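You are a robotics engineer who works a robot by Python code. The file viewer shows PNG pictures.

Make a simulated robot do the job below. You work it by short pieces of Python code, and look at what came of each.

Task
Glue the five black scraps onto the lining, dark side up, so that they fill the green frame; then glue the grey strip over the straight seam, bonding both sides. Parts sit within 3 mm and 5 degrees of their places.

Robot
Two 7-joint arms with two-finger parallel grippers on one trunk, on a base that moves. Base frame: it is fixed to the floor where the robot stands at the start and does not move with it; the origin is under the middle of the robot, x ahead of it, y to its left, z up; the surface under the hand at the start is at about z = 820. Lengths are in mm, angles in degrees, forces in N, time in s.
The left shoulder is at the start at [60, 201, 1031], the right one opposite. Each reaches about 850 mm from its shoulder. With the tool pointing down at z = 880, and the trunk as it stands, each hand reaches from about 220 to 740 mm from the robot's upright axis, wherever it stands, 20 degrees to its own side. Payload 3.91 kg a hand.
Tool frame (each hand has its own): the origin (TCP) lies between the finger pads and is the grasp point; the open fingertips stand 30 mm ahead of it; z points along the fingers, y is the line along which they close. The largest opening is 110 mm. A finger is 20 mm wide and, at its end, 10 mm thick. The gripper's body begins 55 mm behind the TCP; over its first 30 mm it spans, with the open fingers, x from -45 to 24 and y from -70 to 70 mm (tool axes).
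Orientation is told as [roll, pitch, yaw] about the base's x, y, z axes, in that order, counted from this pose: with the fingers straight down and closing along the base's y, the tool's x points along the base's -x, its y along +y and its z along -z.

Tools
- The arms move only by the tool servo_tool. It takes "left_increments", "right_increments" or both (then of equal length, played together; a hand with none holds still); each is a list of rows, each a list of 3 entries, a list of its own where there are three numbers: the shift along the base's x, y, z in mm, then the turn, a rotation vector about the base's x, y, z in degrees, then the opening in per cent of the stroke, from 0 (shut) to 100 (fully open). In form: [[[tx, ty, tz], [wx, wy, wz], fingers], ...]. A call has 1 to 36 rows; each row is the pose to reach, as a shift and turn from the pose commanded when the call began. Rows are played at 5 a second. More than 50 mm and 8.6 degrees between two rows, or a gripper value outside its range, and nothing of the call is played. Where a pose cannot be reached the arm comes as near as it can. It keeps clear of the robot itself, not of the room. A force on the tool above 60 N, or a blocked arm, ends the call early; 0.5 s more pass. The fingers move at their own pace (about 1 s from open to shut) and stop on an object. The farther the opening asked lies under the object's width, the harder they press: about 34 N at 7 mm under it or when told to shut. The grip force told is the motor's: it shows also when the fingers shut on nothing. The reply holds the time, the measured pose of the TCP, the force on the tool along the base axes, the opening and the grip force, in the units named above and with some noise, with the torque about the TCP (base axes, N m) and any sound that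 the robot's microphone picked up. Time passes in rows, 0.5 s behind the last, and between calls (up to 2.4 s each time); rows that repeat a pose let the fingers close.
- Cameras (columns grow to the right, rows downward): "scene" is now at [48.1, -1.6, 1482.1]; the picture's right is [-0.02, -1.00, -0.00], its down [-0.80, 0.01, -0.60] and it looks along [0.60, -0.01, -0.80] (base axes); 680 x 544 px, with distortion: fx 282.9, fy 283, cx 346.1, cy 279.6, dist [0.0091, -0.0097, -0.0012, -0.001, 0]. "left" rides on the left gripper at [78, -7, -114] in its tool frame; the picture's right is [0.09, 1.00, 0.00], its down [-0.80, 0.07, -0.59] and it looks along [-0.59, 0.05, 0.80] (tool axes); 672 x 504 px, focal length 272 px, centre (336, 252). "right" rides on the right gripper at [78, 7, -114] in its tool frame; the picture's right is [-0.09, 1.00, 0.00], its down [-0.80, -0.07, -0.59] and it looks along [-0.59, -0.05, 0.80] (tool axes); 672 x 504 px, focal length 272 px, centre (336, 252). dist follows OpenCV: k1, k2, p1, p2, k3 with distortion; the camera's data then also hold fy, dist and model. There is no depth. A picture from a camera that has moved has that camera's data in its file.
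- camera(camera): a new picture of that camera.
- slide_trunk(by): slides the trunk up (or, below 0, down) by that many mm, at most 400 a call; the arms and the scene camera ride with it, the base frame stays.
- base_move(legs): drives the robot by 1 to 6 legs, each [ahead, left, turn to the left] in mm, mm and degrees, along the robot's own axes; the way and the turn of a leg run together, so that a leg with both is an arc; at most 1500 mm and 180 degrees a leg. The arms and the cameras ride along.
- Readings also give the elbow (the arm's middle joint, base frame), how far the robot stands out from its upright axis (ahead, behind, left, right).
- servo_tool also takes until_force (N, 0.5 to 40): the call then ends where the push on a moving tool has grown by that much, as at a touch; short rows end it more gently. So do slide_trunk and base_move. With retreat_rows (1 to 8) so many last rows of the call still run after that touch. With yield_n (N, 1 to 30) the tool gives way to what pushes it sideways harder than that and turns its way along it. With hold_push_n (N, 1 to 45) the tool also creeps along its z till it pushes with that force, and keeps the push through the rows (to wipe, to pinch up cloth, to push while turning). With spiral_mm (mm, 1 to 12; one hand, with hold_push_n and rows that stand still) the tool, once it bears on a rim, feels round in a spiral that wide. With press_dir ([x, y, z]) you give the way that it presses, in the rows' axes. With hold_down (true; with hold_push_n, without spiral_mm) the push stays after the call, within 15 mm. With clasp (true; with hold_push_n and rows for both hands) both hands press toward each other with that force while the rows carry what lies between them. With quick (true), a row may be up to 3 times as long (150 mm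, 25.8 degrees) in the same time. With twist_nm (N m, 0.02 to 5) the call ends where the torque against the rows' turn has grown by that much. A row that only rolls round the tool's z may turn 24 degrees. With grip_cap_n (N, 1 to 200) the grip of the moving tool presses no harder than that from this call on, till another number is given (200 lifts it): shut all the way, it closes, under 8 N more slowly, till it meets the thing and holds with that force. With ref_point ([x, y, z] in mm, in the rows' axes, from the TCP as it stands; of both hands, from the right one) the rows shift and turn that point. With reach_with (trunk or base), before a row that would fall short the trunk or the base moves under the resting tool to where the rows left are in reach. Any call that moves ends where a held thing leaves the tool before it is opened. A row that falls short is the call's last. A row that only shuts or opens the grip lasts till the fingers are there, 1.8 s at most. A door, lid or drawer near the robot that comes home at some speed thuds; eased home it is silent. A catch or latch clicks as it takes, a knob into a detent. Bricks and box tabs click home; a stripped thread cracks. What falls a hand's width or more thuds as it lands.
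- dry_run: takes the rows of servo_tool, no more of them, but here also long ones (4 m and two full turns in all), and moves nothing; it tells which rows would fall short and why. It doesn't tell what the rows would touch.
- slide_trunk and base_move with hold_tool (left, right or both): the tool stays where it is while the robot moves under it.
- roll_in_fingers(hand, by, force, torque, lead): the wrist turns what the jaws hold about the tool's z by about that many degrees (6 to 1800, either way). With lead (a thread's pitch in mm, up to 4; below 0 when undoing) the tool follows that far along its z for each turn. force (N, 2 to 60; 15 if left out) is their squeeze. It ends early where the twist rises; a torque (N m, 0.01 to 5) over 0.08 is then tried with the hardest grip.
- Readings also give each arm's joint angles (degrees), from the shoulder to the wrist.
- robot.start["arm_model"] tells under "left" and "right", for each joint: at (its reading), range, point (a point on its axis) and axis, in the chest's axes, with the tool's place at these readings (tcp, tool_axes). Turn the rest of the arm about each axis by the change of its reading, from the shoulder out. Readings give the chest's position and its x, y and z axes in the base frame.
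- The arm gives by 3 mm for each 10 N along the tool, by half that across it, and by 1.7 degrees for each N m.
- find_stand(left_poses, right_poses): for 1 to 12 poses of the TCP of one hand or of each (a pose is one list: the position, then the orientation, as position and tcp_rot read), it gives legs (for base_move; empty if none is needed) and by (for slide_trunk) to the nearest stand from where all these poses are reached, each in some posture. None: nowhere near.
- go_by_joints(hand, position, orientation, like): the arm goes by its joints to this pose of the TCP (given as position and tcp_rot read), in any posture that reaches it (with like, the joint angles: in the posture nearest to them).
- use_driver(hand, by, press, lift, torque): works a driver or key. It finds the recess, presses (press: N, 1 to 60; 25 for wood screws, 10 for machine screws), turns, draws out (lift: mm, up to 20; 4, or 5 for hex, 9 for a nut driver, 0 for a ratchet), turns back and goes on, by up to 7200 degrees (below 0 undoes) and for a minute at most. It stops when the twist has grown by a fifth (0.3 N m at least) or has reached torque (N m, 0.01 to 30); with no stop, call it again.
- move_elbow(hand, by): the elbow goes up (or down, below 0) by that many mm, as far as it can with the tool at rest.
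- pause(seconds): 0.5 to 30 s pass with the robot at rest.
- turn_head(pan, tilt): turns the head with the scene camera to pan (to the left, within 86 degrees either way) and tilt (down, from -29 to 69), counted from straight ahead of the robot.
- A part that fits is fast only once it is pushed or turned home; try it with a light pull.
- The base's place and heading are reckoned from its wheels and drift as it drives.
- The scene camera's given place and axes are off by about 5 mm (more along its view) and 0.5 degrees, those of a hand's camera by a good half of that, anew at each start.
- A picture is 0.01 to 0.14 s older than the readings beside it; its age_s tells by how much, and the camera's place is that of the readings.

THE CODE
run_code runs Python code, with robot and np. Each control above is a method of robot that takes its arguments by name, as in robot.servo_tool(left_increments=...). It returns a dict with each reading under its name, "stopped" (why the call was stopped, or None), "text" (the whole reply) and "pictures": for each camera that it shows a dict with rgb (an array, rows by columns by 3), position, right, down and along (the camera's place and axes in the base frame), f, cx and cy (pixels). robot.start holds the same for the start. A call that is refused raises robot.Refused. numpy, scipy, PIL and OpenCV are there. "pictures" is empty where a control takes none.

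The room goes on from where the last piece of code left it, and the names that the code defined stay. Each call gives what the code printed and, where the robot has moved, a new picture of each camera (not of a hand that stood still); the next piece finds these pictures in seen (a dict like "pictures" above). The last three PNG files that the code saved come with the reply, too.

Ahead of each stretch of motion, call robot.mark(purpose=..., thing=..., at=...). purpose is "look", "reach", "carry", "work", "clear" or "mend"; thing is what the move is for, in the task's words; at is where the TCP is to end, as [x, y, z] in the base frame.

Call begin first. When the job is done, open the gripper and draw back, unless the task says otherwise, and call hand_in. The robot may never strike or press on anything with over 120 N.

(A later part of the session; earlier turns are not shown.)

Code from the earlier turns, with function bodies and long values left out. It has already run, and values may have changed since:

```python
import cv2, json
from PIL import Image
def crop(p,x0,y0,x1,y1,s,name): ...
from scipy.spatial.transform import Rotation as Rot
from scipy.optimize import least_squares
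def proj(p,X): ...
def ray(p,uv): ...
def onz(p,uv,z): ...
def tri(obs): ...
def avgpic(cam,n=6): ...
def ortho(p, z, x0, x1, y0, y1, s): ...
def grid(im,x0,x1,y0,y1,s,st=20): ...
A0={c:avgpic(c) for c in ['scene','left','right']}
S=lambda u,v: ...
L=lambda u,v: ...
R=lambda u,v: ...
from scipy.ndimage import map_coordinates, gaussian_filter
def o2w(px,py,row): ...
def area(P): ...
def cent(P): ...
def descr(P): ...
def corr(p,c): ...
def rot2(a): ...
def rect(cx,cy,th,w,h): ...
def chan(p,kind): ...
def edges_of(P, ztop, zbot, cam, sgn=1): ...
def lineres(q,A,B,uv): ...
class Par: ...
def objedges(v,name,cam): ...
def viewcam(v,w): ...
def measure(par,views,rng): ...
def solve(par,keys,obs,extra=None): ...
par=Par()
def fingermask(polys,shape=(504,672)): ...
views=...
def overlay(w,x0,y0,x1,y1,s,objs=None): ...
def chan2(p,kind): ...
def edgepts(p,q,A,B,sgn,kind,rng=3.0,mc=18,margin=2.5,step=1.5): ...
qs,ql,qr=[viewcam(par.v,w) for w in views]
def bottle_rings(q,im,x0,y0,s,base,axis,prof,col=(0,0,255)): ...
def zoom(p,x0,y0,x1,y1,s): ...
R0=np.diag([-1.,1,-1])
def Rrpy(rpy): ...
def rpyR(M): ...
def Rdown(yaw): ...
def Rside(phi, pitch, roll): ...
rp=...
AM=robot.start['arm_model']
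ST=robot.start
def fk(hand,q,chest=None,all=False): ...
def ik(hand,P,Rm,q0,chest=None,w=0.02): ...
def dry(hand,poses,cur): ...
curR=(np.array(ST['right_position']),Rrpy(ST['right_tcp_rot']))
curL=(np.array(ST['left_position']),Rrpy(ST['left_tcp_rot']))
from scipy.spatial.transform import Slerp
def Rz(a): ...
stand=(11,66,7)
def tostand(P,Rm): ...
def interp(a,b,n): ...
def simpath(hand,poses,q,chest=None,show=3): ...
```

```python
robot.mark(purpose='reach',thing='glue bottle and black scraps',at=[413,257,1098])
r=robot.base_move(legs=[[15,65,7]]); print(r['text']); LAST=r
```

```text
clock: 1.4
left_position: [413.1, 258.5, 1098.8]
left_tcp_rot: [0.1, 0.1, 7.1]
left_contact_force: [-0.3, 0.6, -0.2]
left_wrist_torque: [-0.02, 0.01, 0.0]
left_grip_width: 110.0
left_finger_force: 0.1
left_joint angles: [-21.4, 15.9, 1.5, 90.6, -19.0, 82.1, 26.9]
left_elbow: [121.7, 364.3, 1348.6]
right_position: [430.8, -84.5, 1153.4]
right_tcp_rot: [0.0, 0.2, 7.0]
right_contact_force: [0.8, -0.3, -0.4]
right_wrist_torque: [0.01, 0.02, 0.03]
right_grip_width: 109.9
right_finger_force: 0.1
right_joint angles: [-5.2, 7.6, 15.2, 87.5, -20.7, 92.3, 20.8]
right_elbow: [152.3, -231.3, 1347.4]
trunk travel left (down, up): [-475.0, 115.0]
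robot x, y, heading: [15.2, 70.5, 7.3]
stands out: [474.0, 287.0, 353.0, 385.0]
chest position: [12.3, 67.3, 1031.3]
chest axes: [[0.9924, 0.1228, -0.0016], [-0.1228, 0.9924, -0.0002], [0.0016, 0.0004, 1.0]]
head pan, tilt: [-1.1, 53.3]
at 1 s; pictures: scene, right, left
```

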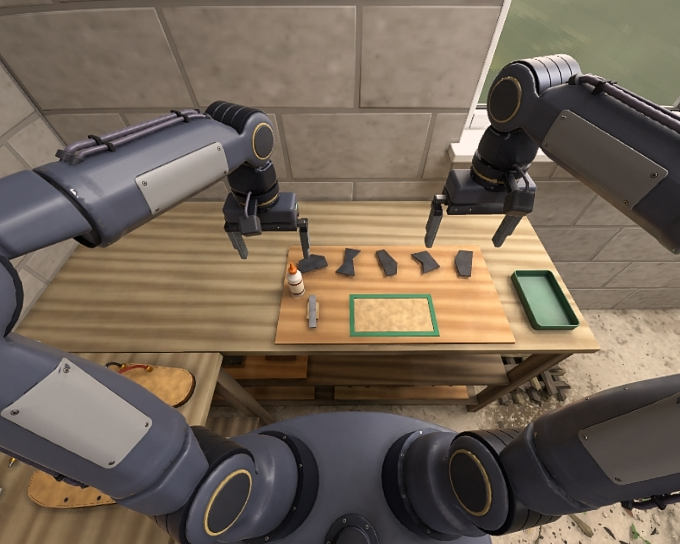

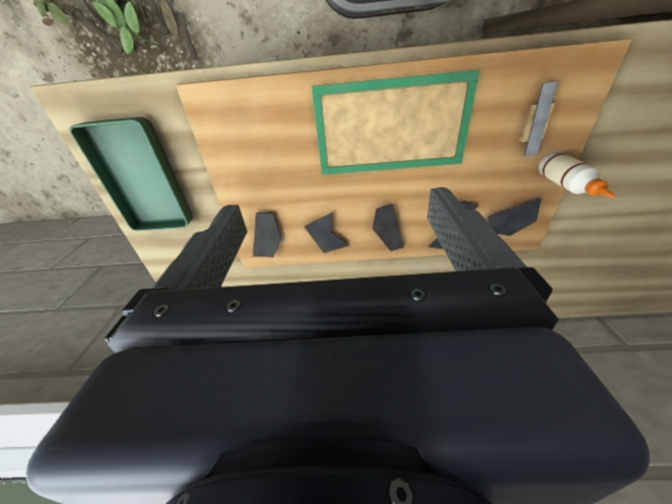

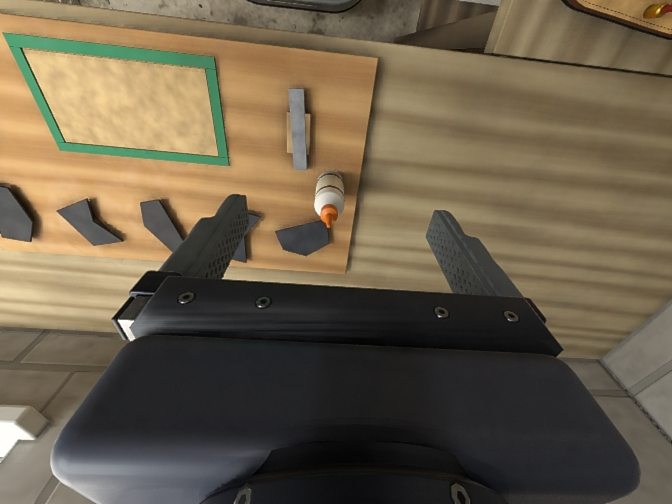

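```python
A1={c:avgpic(c) for c in ['scene','left','right']}
def viewcam(v,w):
    q=corr(w['p'],v['c_'+w['cam']])
    if 'd_'+w['id'] in v: q=corr(q,v['d_'+w['id']])
    if w.get('old'):
        M=Rz(v['odo'][2]); q['position']=M@q['position']+[v['odo'][0],v['odo'][1],0]
        for k in ['right','down','along']: q[k]=M@q[k]
    return q
def lineres(q,A,B,uv):
    # >0: the measured edge lies to the right of A->B (outside of a CCW polygon)
    d=ray(q,uv); n=np.cross(A-q['position'],B-q['position']); n/=np.linalg.norm(n)
    return -(d@n)*q['f']/(d@q['along'])
def solve(par,keys,obs,extra=None,sig=0.3):
    def res(v):
        qs={};es={};r=[]
        for w,name,i,uv in obs:
            if w['id'] not in qs: qs[w['id']]=viewcam(v,w)
            q=qs[w['id']]
            if (w['id'],name) not in es: es[w['id'],name]=objedges(v,name,q['position'])
            E,sgn,kind=es[w['id'],name]; A,B=E[i]
            r.append(lineres(q,A,B,uv)*sgn-v['b_'+w['cam']][{'dark':0,'green':1,'grey':2}[kind]])
        return r
    def f(x):
        v=par.unpack(keys,x); r=[]
        for e in res(v):
            e=e/sig; e=np.sign(e)*np.sqrt(2*np.log1p(e*e/2)); r.append(e*np.sqrt(min(1,4/len(e))))
        for k in keys:
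            if k in par.pri: r.append(((v[k]-par.pri[k][0])/par.pri[k][1]).ravel())
        if extra: r.append(extra(v))
        return np.concatenate(r)
    s=least_squares(f,par.pack(keys),x_scale='jac',max_nfev=15); par.v=par.unpack(keys,s.x)
    C=np.linalg.pinv(s.jac.T@s.jac); par.sd=par.unpack(keys,np.sqrt(np.diag(C)))
    es=np.concatenate(res(par.v)); return round(float(np.median(np.abs(es))),3),len(es)
for w in views: w['old']=True
par.add('odo',[0,0,0],[8,8,1])
for c in ['scene','left','right']: par.add('b_'+c,[0,0,0],.5)
ML=fingermask([[(246,194),(229,195),(199,219),(158,273),(221,280),(249,222)],[(434,210),(450,212),(482,237),(528,297),(452,294),(425,236)],[(110,272),(565,298),(672,504),(0,504)]])
MR=fingermask([[(431,188),(447,187),(478,211),(526,268),(455,272),(427,217)],[(240,204),(222,206),(190,234),(152,288),(221,286),(247,233)],[(105,289),(552,267),(672,504),(0,504)]])
ALL=['Fo','Fi','S1','S2','S3','S4','S5','T']
views+= [dict(id='s1',cam='scene',p=A1['scene'],objs=ALL,mask=fingermask([[(299,240),(311,240),(311,259),(303,259)]],(544,680))),dict(id='l1',cam='left',p=A1['left'],objs=ALL,mask=ML),dict(id='r1',cam='right',p=A1['right'],objs=ALL,mask=MR)]
Image.fromarray(overlay(views[4],0,20,400,280,3.5)).save('a.png')
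# sign check
q=viewcam(par.v,views[4]); A,B=objedges(par.v,'S1',q['position'])[0][0]; e=(B-A); o=np.array([e[1],-e[0],0])/np.linalg.norm(e); print(lineres(q,A,B,proj(q,np.array([(A+B)/2+o]))))
```

```text
[-0.55]
at 1 s; pictures: a.png
```

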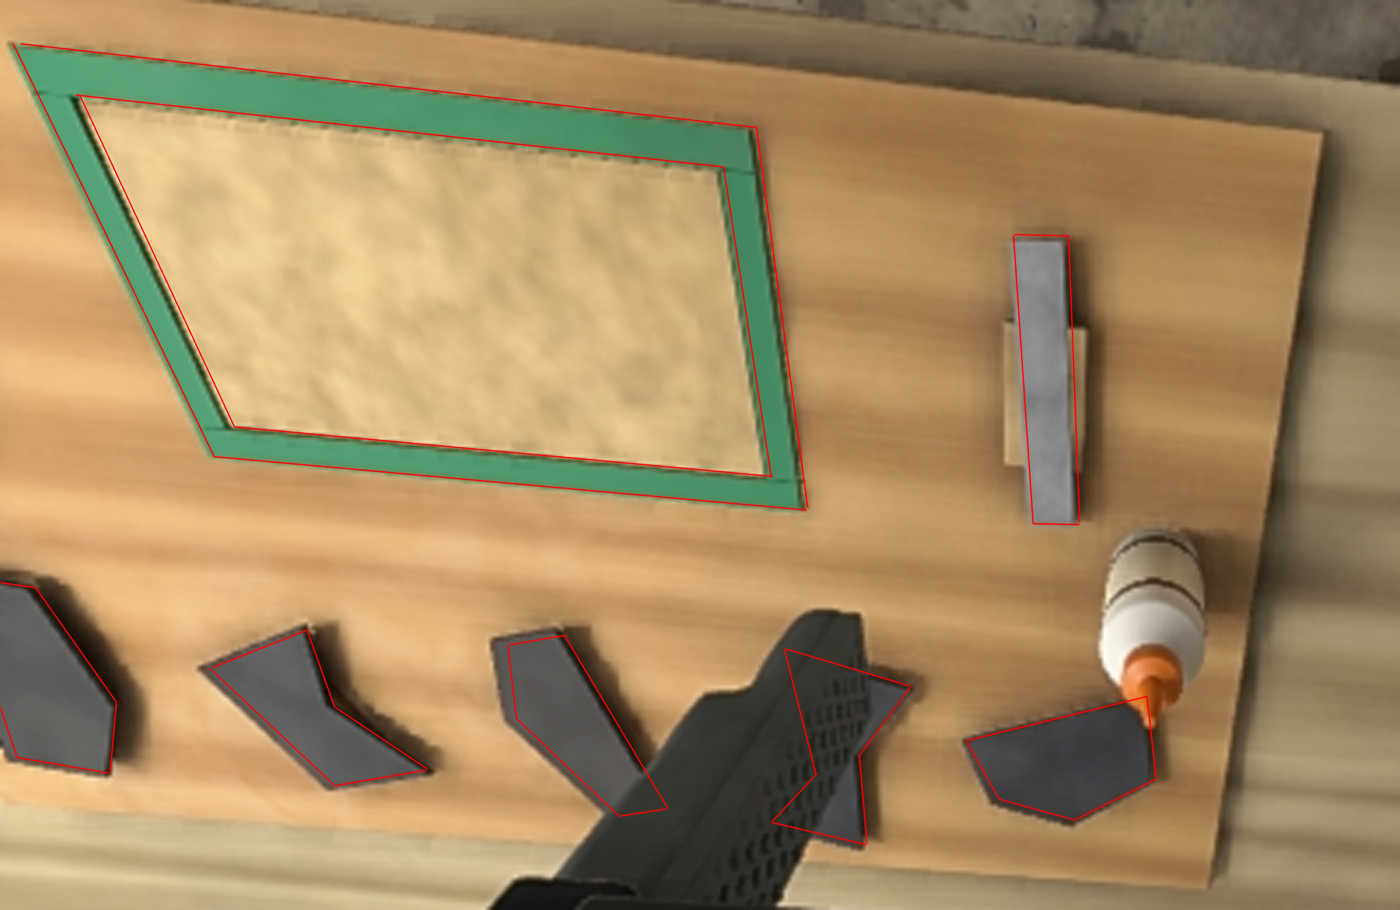

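```python
def lineres(q,A,B,uv):
    d=ray(q,uv); n=np.cross(A-q['position'],B-q['position']); n/=np.linalg.norm(n)
    return (d@n)*q['f']/(d@q['along'])
def chan2(p,kind):
    key='___'+kind
    if key not in p:
        im=p['rgb'].astype(float); R_,G_,B_=im[...,0],im[...,1],im[...,2]; Y=.3*R_+.59*G_+.11*B_
        if kind=='green': p[key]=((R_-G_)/(R_+G_+20)*300, R_-0.6*G_)
        elif kind=='dark': p[key]=((R_-B_)/(R_+B_+20)*300, R_)
        else: p[key]=((R_-B_)/(R_+B_+20)*300, R_-B_)
    return p[key]
def edgepts(p,q,A,B,sgn,kind,rng=3.0,mc=18,margin=2.5,step=1.5):
    if (A-q['position'])@q['along']<20 or (B-q['position'])@q['along']<20: return np.zeros((0,2))
    a,b=proj(q,A),proj(q,B); Lp=np.linalg.norm(b-a); n=int(Lp/step)
    if n<3: return np.zeros((0,2))
    n=min(n,60)
    t=np.linspace(margin/Lp,1-margin/Lp,n); X=A+t[:,None]*(B-A); uv=proj(q,X)
    e=(B-A)/np.linalg.norm(B-A); out=np.array([e[1],-e[0],0])*sgn
    d=(b-a)/Lp; nn=np.array([d[1],-d[0]])
    if (proj(q,(A+B)/2+out)-proj(q,(A+B)/2))@nn<0: nn=-nn
    s=np.arange(-rng-4,rng+4.01,.25); pts=uv[:,None,:]+s[None,:,None]*nn
    im,im2=chan2(p,kind); H,W=im.shape
    ok=(pts[...,0].min(1)>1)&(pts[...,0].max(1)<W-2)&(pts[...,1].min(1)>1)&(pts[...,1].max(1)<H-2)
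    pr=map_coordinates(im,[pts[...,1],pts[...,0]],order=1,mode='nearest'); pr2=map_coordinates(im2,[pts[...,1],pts[...,0]],order=1,mode='nearest')
    g=gaussian_filter(pr,(0,2.5),order=(0,1),mode='nearest'); g2=gaussian_filter(pr2,(0,2.0),order=(0,1),mode='nearest'); res=[]
    for i in range(n):
        if not ok[i]: continue
        j=12+np.argmax(g[i,12:-16])
        if j<=12 or j>=len(s)-17: continue
        if pr[i,j+8]-pr[i,j-8]<mc: continue
        k=np.argmax(g2[i,j-5:j+9])
        if not 0<k<13: continue
        j=j-5+k; gg=g2[i]
        den=gg[j-1]-2*gg[j]+gg[j+1]; dj=.5*(gg[j-1]-gg[j+1])/den if den<0 else 0
        res.append(uv[i]+(s[j]+.25*dj)*nn)
    return np.array(res).reshape(-1,2)
def report(keys):
    for k in keys:
        if k[0]=='S': print(k,descr(par.v[k]))
        elif k[:2]!='d_': print(k,par.v[k],par.sd[k])
keys=list(par.v)
for rng in [3,2,1.5]:
    obs=measure(par,views,rng); print(solve(par,keys,obs))
report(keys)
qs,ql,qr=[viewcam(par.v,w) for w in views[3:6]]
bx=[490,265,823]
prof=[(0,19),(13,19),(60,19),(77,19),(94,10.5),(107,10.5),(130,2)]
def boxaround(q,X,h): c=proj(q,X).astype(int); return c[0]-h,c[1]-h,c[0]+h,c[1]+h
ims=[]
for q,h,s in [(qs,25,12),(ql,37,8),(qr,50,6)]:
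    b=boxaround(q,np.array(bx)+[0,0,70],h); ims.append(cv2.resize(bottle_rings(q,zoom(q,*b,s),b[0],b[1],s,bx,[0,0,1],prof),(600,600)))
Image.fromarray(np.hstack(ims)).save('a.png')
Image.fromarray(overlay(views[4],0,20,400,280,3.5)).save('b.png')
```

```text
(0.171, 4621)
(0.168, 4728)
(0.17, 4712)
c_scene [-8.96 -1.66 -4.44  0.02 -0.13 -0.11] [1.95 2.21 2.7  0.14 0.12 0.13]
c_left [-2.12 -3.43 -1.45 -0.32  0.3   0.26] [1.42 1.61 1.77 0.13 0.1  0.12]
c_right [-2.08  0.81  0.93 -0.14  0.13  0.19] [1.21 1.59 1.83 0.13 0.1  0.13]
S1 area 4248 c [589.1 243. ] len [89.3 36.8 40.6 47.5 47. ] ang [ 76.8  90.5 123.9 128.5 120.3] dir [ -63.    26.5   82.7  134.2 -166.2]
S2 area 3611 c [605.7 134. ] len [58.3 65.9 40.4 47.2 59.  46.1] ang [ 67.1  71.4 221.8  67.6  77.5 214.6] dir [ -97.9   10.6  -31.2   81.3 -176.2  149.2]
S3 area 3770 c [616.5  18.6] len [30.4 40.6 64.9 28.  99.1] ang [ 89.9 114.7 138.3 107.4  89.8] dir [ -67.7   -2.4   39.4  111.9 -157.8]
S4 area 3453 c [634.4 -98.7] len [57.8 69.3 53.3 43.  41.8] ang [ 62.8  90.9  98.7  63.  224.7] dir [ -58.8   30.4  111.7 -131.3 -176. ]
S5 area 4315 c [ 641.3 -211.3] len [ 29.8 100.7  40.6  48.1  57.3] ang [100.8 102.2  79.3 114.6 143.1] dir [ -89.8  -12.    88.7  154.1 -169. ]
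F [443.87   0.08   6.47 102.44 203.46  12.42] [1.03 0.93 0.16 0.79 1.06 0.7 ]
zF [827.12] [2.49]
tF [2.25 1.91] [0.71 0.47]
zS [836.     3.48] [2.56 0.47]
T [426.69 211.68  10.48  99.36  18.69] [1.16 1.18 0.24 0.92 0.85]
zT [836.69   2.13] [2.48 0.66]
odo [ 0.12  0.7  -0.11] [0.39 0.64 0.03]
b_scene [0.25 0.04 0.06] [0.14 0.14 0.16]
b_left [ 0.19 -0.09 -0.15] [0.25 0.28 0.32]
b_right [-0.05 -0.22  0.02] [0.22 0.24 0.28]
at 1 s; pictures: a.png, b.png
```

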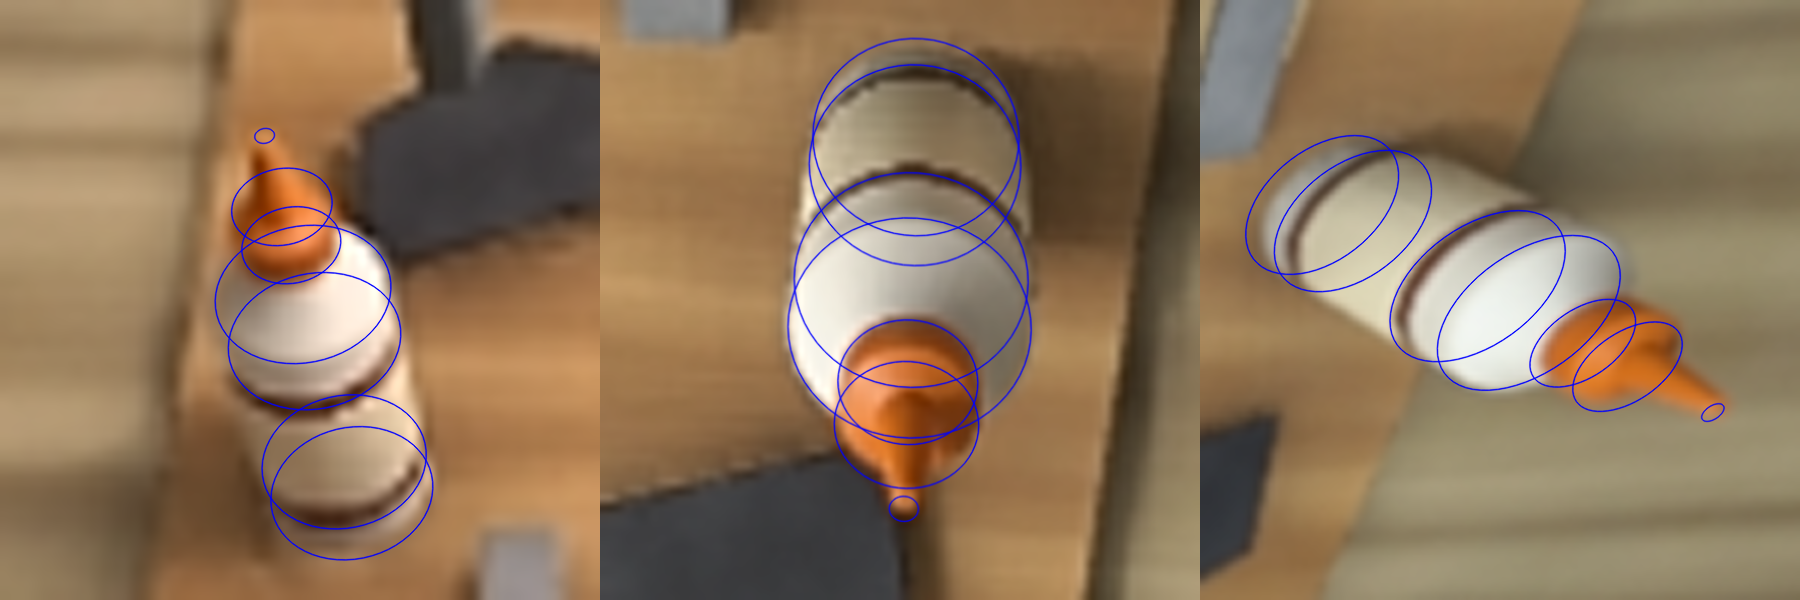

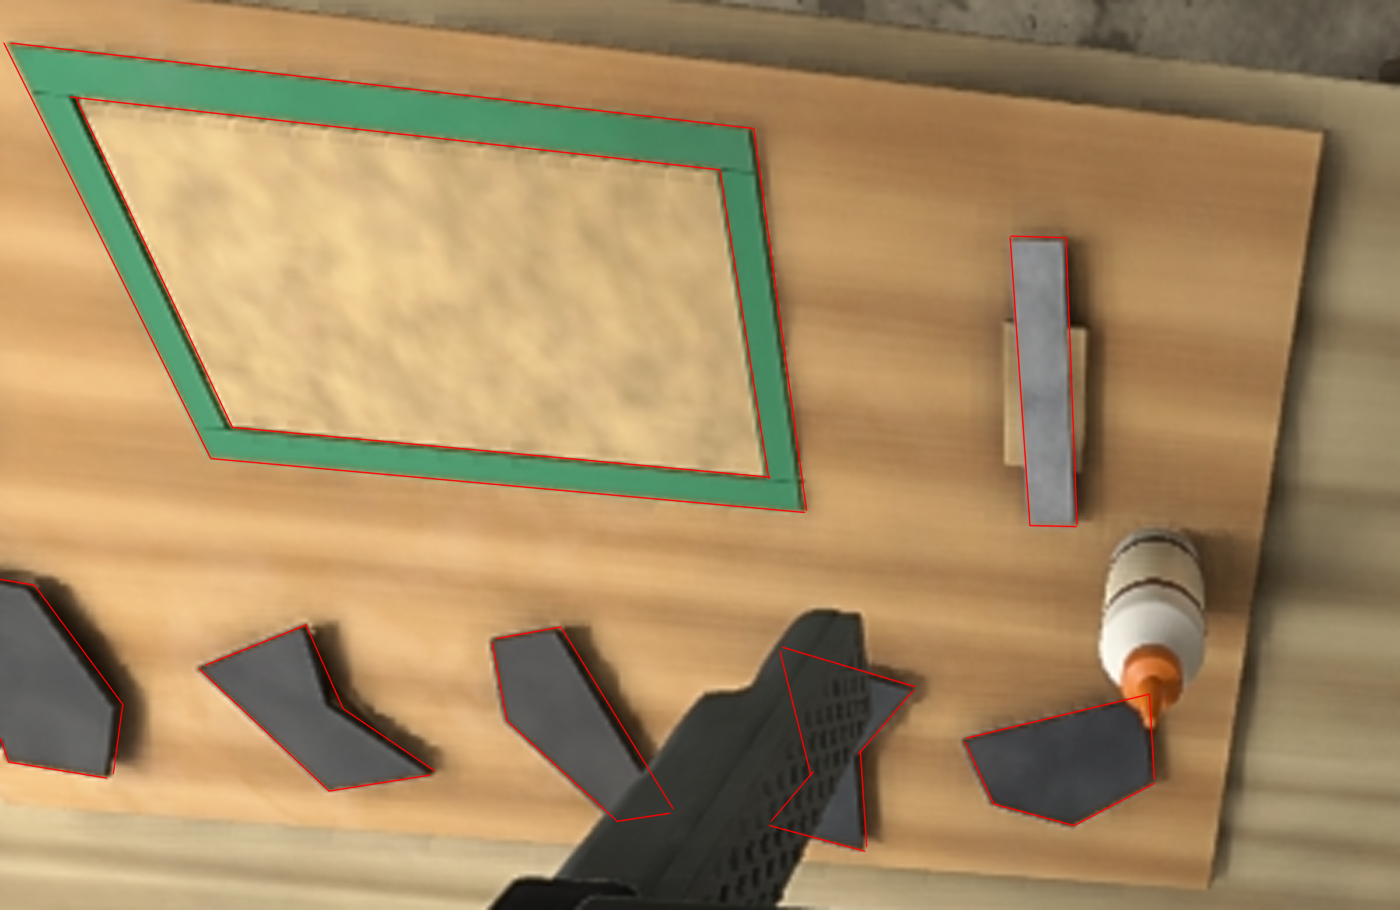

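```python
from scipy.interpolate import PchipInterpolator, CubicSpline
from scipy.spatial.transform import RotationSpline
def state(n=6):
    rs=[robot.camera(camera='scene') for i in range(n)]; out=dict(rs[-1])
    if 'left_position' not in out: return None
    return rs
print(robot.camera(camera='left').keys())
def pose_from_pic(p,hand):
    Mc=np.stack([p['right'],p['down'],p['along']],1); Rm=Mc@HE[hand][1].T; U,_,Vt=np.linalg.svd(Rm); Rm=U@Vt
    return p['position']-Rm@HE[hand][0],Rm
HE={}
for h in ['left','right']:
    p=ST['pictures'][h]; Rm=Rrpy(ST[h+'_tcp_rot']); Mc=np.stack([p['right'],p['down'],p['along']],1)
    HE[h]=(Rm.T@(p['position']-ST[h+'_position']),Rm.T@Mc); print(HE[h])
for i in range(5):
    rr=robot.camera(camera='right'); print(rr['pictures']['right']['position'],rr.get('right_position'),rr.get('right_tcp_rot'),rr.get('clock'))
```

```text
dict_keys(['stopped', 'text', 'taken', 'pictures'])
(array([  79. ,   -6.3, -113.1]), array([[ 0.09, -0.8 , -0.59],
       [ 1.  ,  0.07,  0.05],
       [ 0.  , -0.59,  0.8 ]]))
(array([  77.31,    6.97, -113.3 ]), array([[-0.09, -0.8 , -0.59],
       [ 1.  , -0.07, -0.05],
       [ 0.  , -0.59,  0.8 ]]))
[ 352.7  -87.  1267. ] None None None
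[ 352.7  -87.  1267. ] None None None
[ 352.7  -87.  1267. ] None None None
[ 352.7  -87.  1267. ] None None None
[ 352.7  -87.  1267. ] None None None
at 1 s; pictures: none, as the robot has not moved
```

```python
LOG=[ST,LAST]
CMD={h:(np.array(LAST[h+'_position'],float),Rrpy(LAST[h+'_tcp_rot'])) for h in ['left','right']}
GRIP={'left':100.,'right':100.}
def plan(start,ways,v=160.,w=36.,nmin=2,grip=None,g0=None,ease=True):
    # smooth path through the waypoints; v mm/s and w deg/s are top speeds; gives (P,R,grip) rows
    pts=[start]+[(np.array(a[0],float),a[1]) for a in ways]
    d=[max(np.linalg.norm(b[0]-a[0])/v,np.degrees(Rot.from_matrix(b[1]@a[1].T).magnitude())/w,1e-3) for a,b in zip(pts[:-1],pts[1:])]
    T=np.r_[0,np.cumsum(d)]; Pp=np.array([a[0] for a in pts]); Rr=Rot.from_matrix([a[1] for a in pts])
    fp=PchipInterpolator(T,Pp) if len(pts)>2 else (lambda t:Pp[0]+(Pp[1]-Pp[0])*t/T[1])
    fr=Slerp(T,Rr)
    n=max(nmin,int(np.ceil(T[-1]*5+(1.5 if ease else 0))))
    wts=np.ones(n)
    if ease and n>=4: wts[0]=.55; wts[-1]=.35; wts[-2]=.75
    ts=np.minimum(np.cumsum(wts)/wts.sum()*T[-1],T[-1])
    gs=[g0]+[(a[2] if len(a)>2 else None) for a in ways]
    if grip is not None: gs[-1]=grip
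    for i in range(1,len(gs)):
        if gs[i] is None: gs[i]=gs[i-1]
    return [(np.array(fp(t)),fr(t).as_matrix(),float(np.interp(t,T,gs))) for t in ts]
def rows_of(hand,poses):
    P0_,R0_=CMD[hand]
    return [[[round(float(x),2) for x in P-P0_],[round(float(x),3) for x in np.degrees(Rot.from_matrix(Rm@R0_.T).as_rotvec())],round(float(g),1)] for P,Rm,g in poses]
def path(hand,ways,**k): return plan(CMD[hand],ways,g0=GRIP[hand],**k)
def short(r,hands):
    s=f"t={r['clock']} stopped={r['stopped']}"
    for h in hands: s+=f"\n {h}: P {r[h+'_position']} rot {r[h+'_tcp_rot']} F {r[h+'_contact_force']} T {r[h+'_wrist_torque']} w {r[h+'_grip_width']} gf {r[h+'_finger_force']} q {r[h+'_joint angles']} el {r[h+'_elbow']}"
    known=('clock','left_','right_','trunk travel','robot x','stands out','chest','head pan')
    ex=[l for l in r['text'].split('\n') if not l.startswith(known)]
    return s+('\n '+' | '.join(ex) if ex else '')
def run(left=None,right=None,quiet=False,**kw):
    global LAST
    a={}; d={h:p for h,p in (('left',left),('right',right)) if p}
    n=max(len(p) for p in d.values())
    for h in d: d[h]=list(d[h])+[d[h][-1]]*(n-len(d[h])); a[h+'_increments']=rows_of(h,d[h])
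    r=robot.servo_tool(**a,**kw); LAST=r; LOG.append(r)
    for h in d:
        GRIP[h]=d[h][-1][2]
        if r['stopped'] or 'hold_push_n' in kw: CMD[h]=(np.array(r[h+'_position'],float),Rrpy(r[h+'_tcp_rot']))
        else: CMD[h]=(d[h][-1][0],d[h][-1][1])
    if not quiet:
        print(short(r,d))
        for h in d: print('  err',h,(np.array(r[h+'_position'])-d[h][-1][0]).round(1),np.degrees(Rot.from_matrix(Rrpy(r[h+'_tcp_rot'])@d[h][-1][1].T).as_rotvec()).round(2))
    return r
def check(left=None,right=None):
    d={h:p for h,p in (('left',left),('right',right)) if p}; n=max(len(p) for p in d.values())
    for h in d: d[h]=list(d[h])+[d[h][-1]]*(n-len(d[h]))
    for h,p in d.items():
        pp=[CMD[h]+(0,)]+p
        print(h,len(p),'rows; max step',round(max(np.linalg.norm(b[0]-a[0]) for a,b in zip(pp[:-1],pp[1:])),1),round(max(np.degrees(Rot.from_matrix(b[1]@a[1].T).magnitude()) for a,b in zip(pp[:-1],pp[1:])),1))
    print(robot.dry_run(**{h+'_increments':rows_of(h,p) for h,p in d.items()})['text'])
def boxpts(x0,x1,y0,y1,z0,z1,st=10):
    g=np.meshgrid(*[np.linspace(a,b,max(2,int((b-a)/st)+1)) for a,b in ((x0,x1),(y0,y1),(z0,z1))]); return np.stack([a.ravel() for a in g],1)
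BODY=np.vstack([boxpts(-45,30,-85,85,-135,-55),boxpts(55,100,-28,28,-140,-95),boxpts(-50,50,-50,50,-260,-135,20)])
def handpts(P,Rm,g,fingers=True):
    o=g*.55; X=np.vstack([BODY,boxpts(-10,10,o,o+12,-55,30,5),boxpts(-10,10,-o-12,-o,-55,30,5)]) if fingers else BODY
    return X@Rm.T+P
BOT=np.array([489.3,265.5,825])
def clear_bottle(poses):
    m=1e9
    for P,Rm,g in poses:
        X=handpts(P,Rm,g); dr=np.maximum(np.linalg.norm(X[:,:2]-BOT[:2],axis=1)-np.where(X[:,2]<915,19,11),0); dz=np.maximum(X[:,2]-956,0); m=min(m,np.hypot(dr,dz).min())
    return m
PHI=-60; Rg=Rside(PHI,13,0); G=BOT+[0,0,48]
pre=G-Rg[:,2]*75+[0,0,8]
sl=Slerp([0,1],Rot.from_matrix([CMD['left'][1],Rg]))
pl=path('left',[([425,345,1010],sl(.55).as_matrix()),(pre,Rg,75)])
check(left=pl); print(clear_bottle(pl),min(handpts(*q)[:,2].min() for q in pl), handpts(G,Rg,75)[:,2].min())
```

```text
left 20 rows; max step 15.9 6.9
every row is in reach
39.582290442657325 866.3969841493669 841.525655073577
at 1 s; pictures: scene
```

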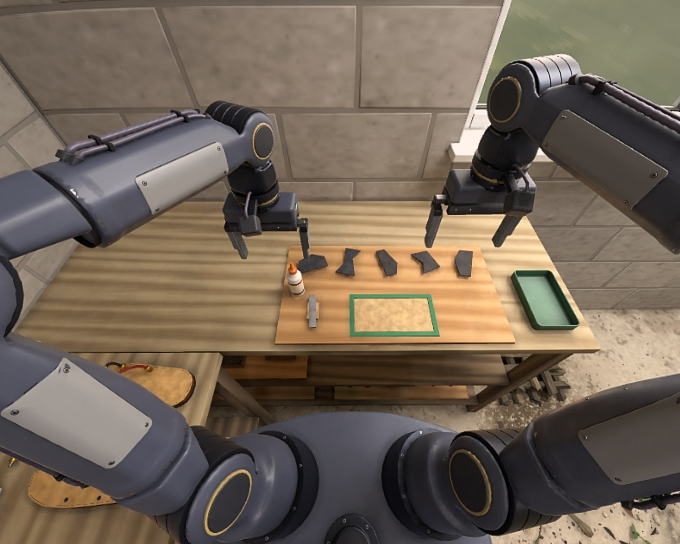

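```python
robot.mark(purpose='reach',thing='glue bottle',at=G.round().tolist())
r=run(left=pl)
```

```text
t=6.5 stopped=None
 left: P [453.2, 327.6, 900.3] rot [-0.3, 77.2, 119.7] F [-0.5, 0.0, -0.1] T [0.0, 0.03, -0.01] w 82.1 gf 0.0 q [27.5, 42.2, -5.7, 106.5, 70.9, 69.4, 24.2] el [221.5, 483.4, 1230.4]
 left joints allow a turn about the tool's z of: [300.0, -150.0]
  err left [ 0.4 -1.2  2.4] [-0.14 -0.16 -0.01]
at 7 s; pictures: scene, left
```

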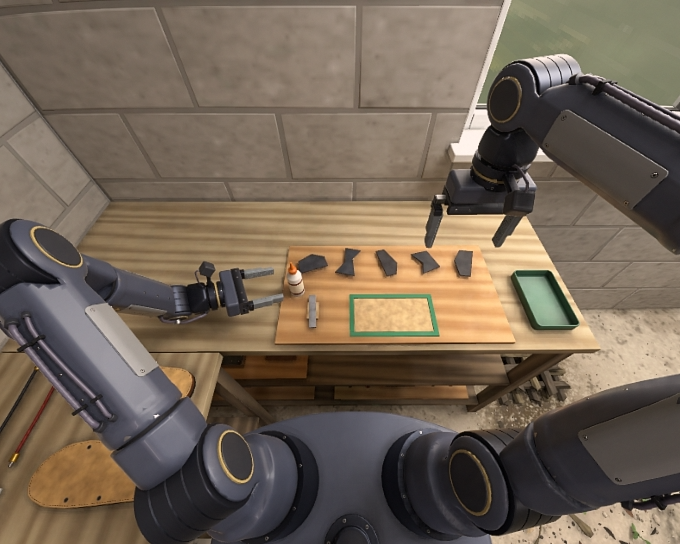

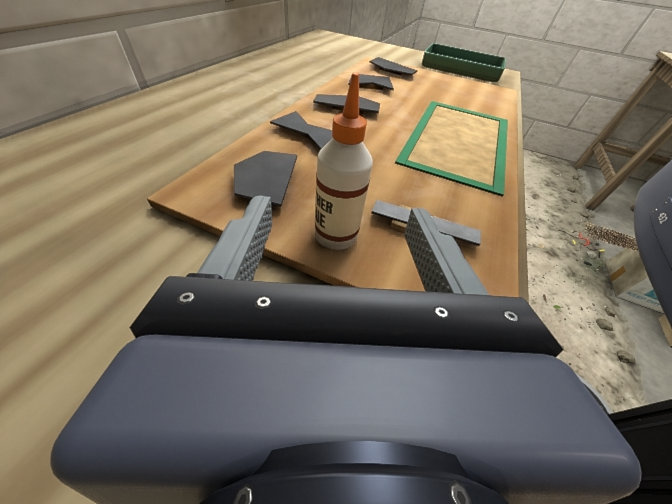

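```python
p=avgpic('left',4); print(p['position'],seen['left']['position'],r['pictures']['left']['position'] if r['pictures'] else None, pose_from_pic(p,'left')[0])
def maskfor(p,hand,g):
    # mask of the fingers and the rail for opening g (mm)
    t,M=HE[hand]; q=corr(dict(position=t,right=M[:,0],down=M[:,1],along=M[:,2],f=p['f'],cx=p['cx'],cy=p['cy']),par.v['c_'+hand])
    m=np.zeros((504,672),np.uint8)
    for s in (1,-1):
        for b in [(-10,10,g/2,g/2+11,0,30),(-12,12,g/2,g/2+18,-55,8)]:
            X=boxpts(*b,st=100)*[1,s,1]; cv2.fillConvexPoly(m,cv2.convexHull(proj(q,X).astype(np.int32)),1)
    cv2.fillPoly(m,[np.array([(110,272),(565,296),(672,504),(0,504)] if hand=='left' else [(105,289),(552,267),(672,504),(0,504)],np.int32)],1)
    return cv2.dilate(m,np.ones((7,7),np.uint8))
m=maskfor(p,'left',82.1); cv2.fillPoly(m,[np.array([(350,70),(362,70),(376,160),(360,252),(310,250),(312,150)],np.int32)],1)
views.append(dict(id='l2',cam='left',p=p,objs=['Fo','Fi','S1','S2','T'],mask=m))
for w in views:
    if 'd_'+w['id'] not in par.v: par.add('d_'+w['id'],np.zeros(6),[.3,.3,.3,.06,.06,.06])
keys=list(par.v)
for rng in [3,1.5]:
    obs=measure(par,views,rng); print(solve(par,keys,obs))
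report(keys)
q=viewcam(par.v,views[-1])
im=overlay(views[-1],220,50,530,260,4.5); im=bottle_rings(q,im,220,50,4.5,BOT,[0,0,1],[(0,19),(11,19),(59,19),(76,19),(92,10.5),(104,10.5),(129,2)])
Image.fromarray(im).save('a.png'); Image.fromarray(zoom(p,220,50,530,260,4.5)).save('b.png')
```

```text
[ 412.4  412.  1001.8] [ 412.4  412.  1001.8] None [453.18 328.78 899.41]
(0.107, 4944)
(0.106, 5371)
c_scene [-7.03 -5.53 -1.81 -0.09 -0.13 -0.09] [1.43 1.6  2.18 0.12 0.1  0.09]
c_left [-4.62  0.92 -1.31  0.06  0.25  0.21] [0.64 0.47 1.41 0.07 0.06 0.08]
c_right [ 0.45  1.74  0.71 -0.21 -0.15  0.16] [0.95 1.05 1.57 0.1  0.08 0.09]
S1 area 4226 c [588.7 240.1] len [88.1 37.  40.2 48.2 46.3] ang [ 78.6  90.2 124.4 128.  118.9] dir [ -63.3   26.6   82.2  134.2 -164.6]
S2 area 3669 c [605.1 132.2] len [58.4 65.3 41.3 48.  56.5 47.6] ang [ 67.9  72.1 222.3  65.5  79.4 212.8] dir [ -97.2   10.6  -31.6   82.9 -176.5  150.7]
S3 area 3783 c [616.1  17.5] len [30.6 40.7 64.8 28.  99. ] ang [ 89.5 114.9 138.1 107.3  90.2] dir [ -67.8   -2.6   39.3  111.9 -158.2]
S4 area 3503 c [633.6 -98.4] len [61.8 69.3 54.  48.1 39.6] ang [ 54.7  89.9  99.6  63.  232.7] dir [ -58.7   31.4  111.8 -131.3  176. ]
S5 area 4377 c [ 640.7 -210.8] len [ 30.9 100.8  41.   48.2  56.8] ang [100.9 101.5  79.3 114.6 143.7] dir [ -90.4  -11.9   88.8  154.2 -169.5]
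F [444.46  -0.78   6.49 101.29 201.38  12.44] [0.78 0.59 0.09 0.51 0.64 0.45]
zF [831.96] [0.95]
tF [2.58 1.73] [0.38 0.4 ]
zS [839.53   3.  ] [0.94 0.3 ]
T [427.75 209.34  10.55  98.53  18.48] [0.79 0.45 0.17 0.63 0.66]
zT [840.12   2.23] [0.95 0.33]
odo [ 0.17  1.23 -0.06] [0.43 0.65 0.05]
b_scene [0.19 0.01 0.08] [0.09 0.1  0.12]
b_left [ 0.09 -0.12 -0.09] [0.16 0.19 0.25]
b_right [-0.11 -0.26 -0.03] [0.14 0.17 0.2 ]
at 7 s; pictures: a.png, b.png
```

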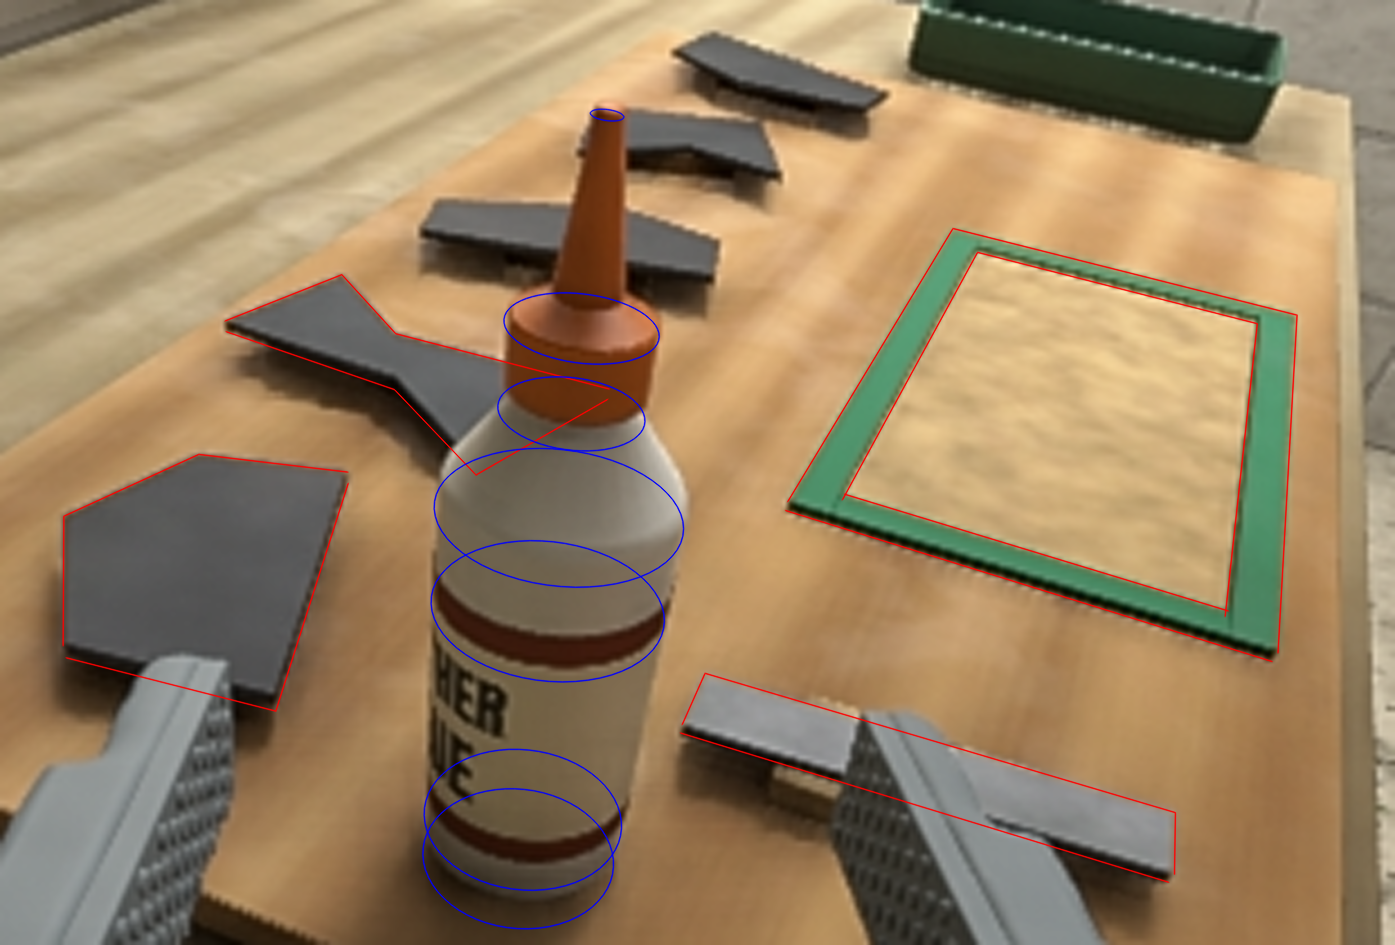

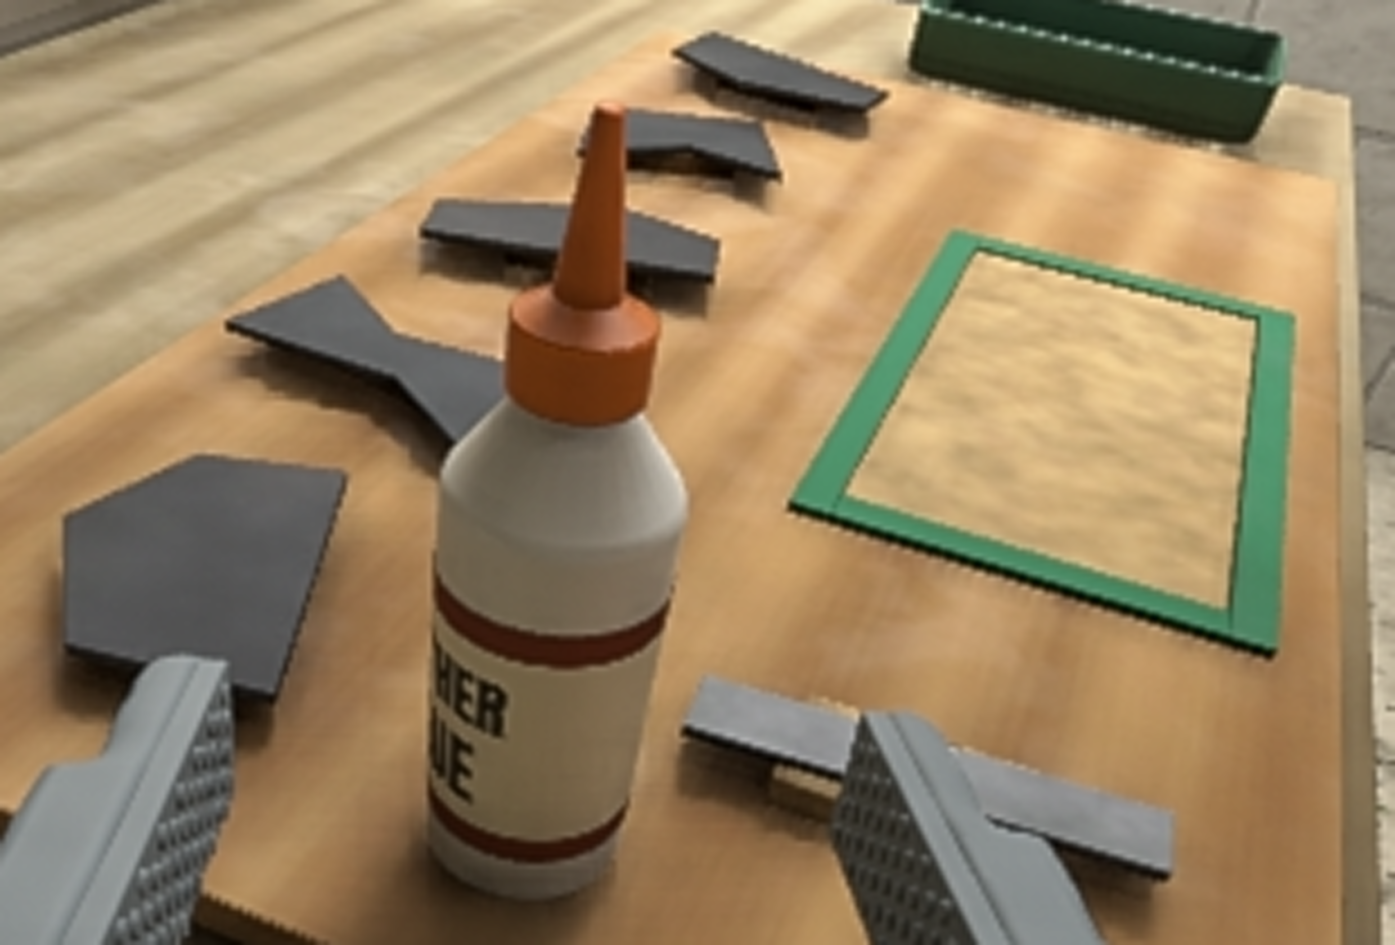

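```python
V={w['id']:w for w in views}; Q=lambda i:viewcam(par.v,V[i])
tip,e=tri([(Q('l2'),(220+609/4.5-.5,50+105/4.5-.5)),(Q('l1'),(80*0+1150/3.5-.5,20+725/3.5-.5)),(Q('r1'),(614.3,196.2)),(Q('s1'),(291.2,262.6))]); print(tip,e)
ims=[]
for i in ['l2','l1','r1','s1']:
    q=Q(i); b=boxaround(q,tip,12); im=zoom(q,*b,16); im=bottle_rings(q,im,b[0],b[1],16,tip,[0,0,1],[(0,1.8),(-25,10.5)]); ims.append(im)
Image.fromarray(np.hstack(ims)).save('a.png')
q=Q('l2'); BOT=np.array([tip[0],tip[1],829.4])
Image.fromarray(bottle_rings(q,zoom(p,290,60,410,260,5),290,60,5,BOT,[0,0,1],[(0,18.5),(11,18.5),(58,18.5),(76,18.5),(91,10.5),(101,10.5),(tip[2]-BOT[2],2)])).save('b.png')
```

```text
[490.31 262.41 954.5 ] [array([ 0.7, -0.7]), array([-0.4, -0.6]), array([-1.3,  0.4]), array([-0.6, -0.1])]
at 7 s; pictures: a.png, b.png
```

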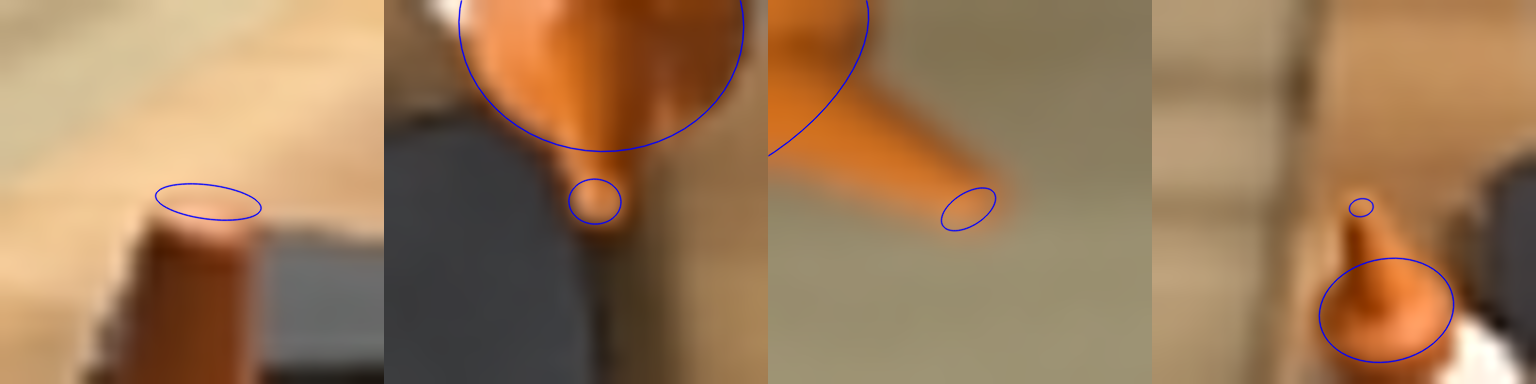

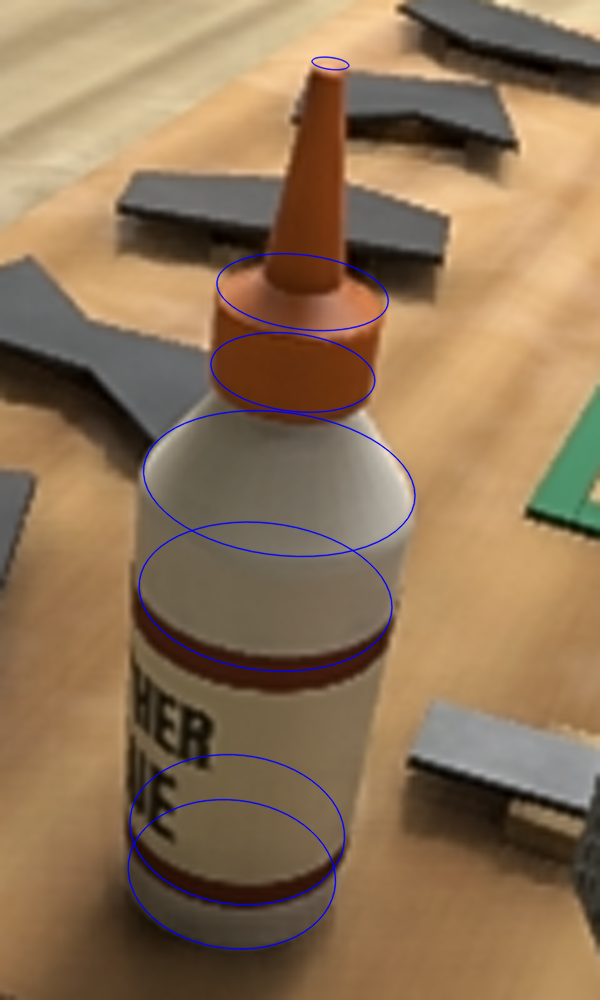

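```python
BOT=np.array([490,263,829.4]); G=BOT+[0,0,46.5]
pl=path('left',[(G,Rg,55)],v=90); pl+=[(G,Rg,0)]*4
print(min(handpts(*q)[:,2].min() for q in pl))
robot.mark(purpose='reach',thing='glue bottle',at=G.round().tolist())
r=run(left=pl,grip_cap_n=7)
```

```text
844.425655073577
t=10.8 stopped=None
 left: P [489.1, 263.8, 876.4] rot [0.0, 76.9, 120.2] F [0.0, -0.1, 1.3] T [-0.03, -0.02, 0.02] w 37.2 gf 8.4 q [21.8, 48.8, -0.7, 105.9, 79.3, 60.7, 20.1] el [259.6, 466.1, 1207.6]
 left joints allow a turn about the tool's z of: [300.0, -150.0]
  err left [-0.9  0.8  0.5] [0.09 0.05 0.2 ]
at 11 s; pictures: scene, left
```

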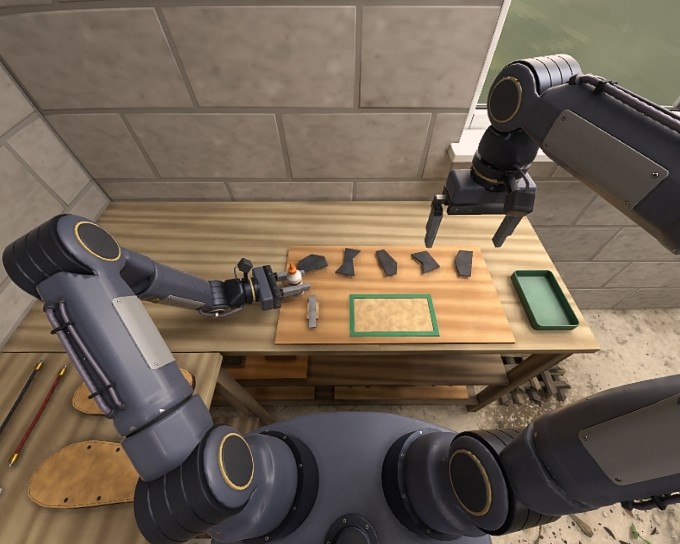

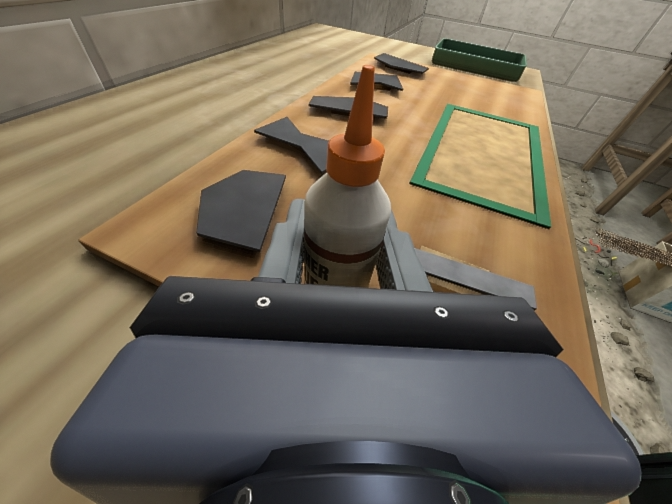

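```python
pb=avgpic('left',4); m=maskfor(pb,'left',37.2); cv2.fillPoly(m,[np.array([(360,60),(378,60),(396,200),(396,280),(298,280),(300,190),(324,140)],np.int32)],1)
def addview(id,cam,p,objs,mask=None,**k):
    w=dict(id=id,cam=cam,p=p,objs=objs,**k)
    if mask is not None: w['mask']=mask
    views.append(w); V[id]=w; par.add('d_'+id,np.zeros(6),[.3,.3,.3,.06,.06,.06]); return w
addview('l3','left',pb,['Fo','Fi','S1','S2'],m)
LGRASP=(np.array(r['left_position']),Rrpy(r['left_tcp_rot']))
robot.mark(purpose='reach',thing='black scrap (notched corner piece)',at=[633,-98,866])
pr_=path('right',[([560,-92,985],Rdown(22),85)])
r=run(right=pr_)
```

```text
t=14.0 stopped=None
 right: P [556.9, -92.4, 984.5] rot [-0.1, 0.1, 21.8] F [-0.4, -0.3, -0.3] T [0.03, 0.01, -0.01] w 93.9 gf 0.0 q [3.1, 32.1, 10.9, 82.6, -27.5, 70.3, 1.8] el [287.3, -209.6, 1298.6]
 right joints allow a turn about the tool's z of: [230.0, -190.0]
  err right [-3.1 -0.4 -0.5] [-0.13  0.06 -0.2 ]
at 14 s; pictures: scene, right
```

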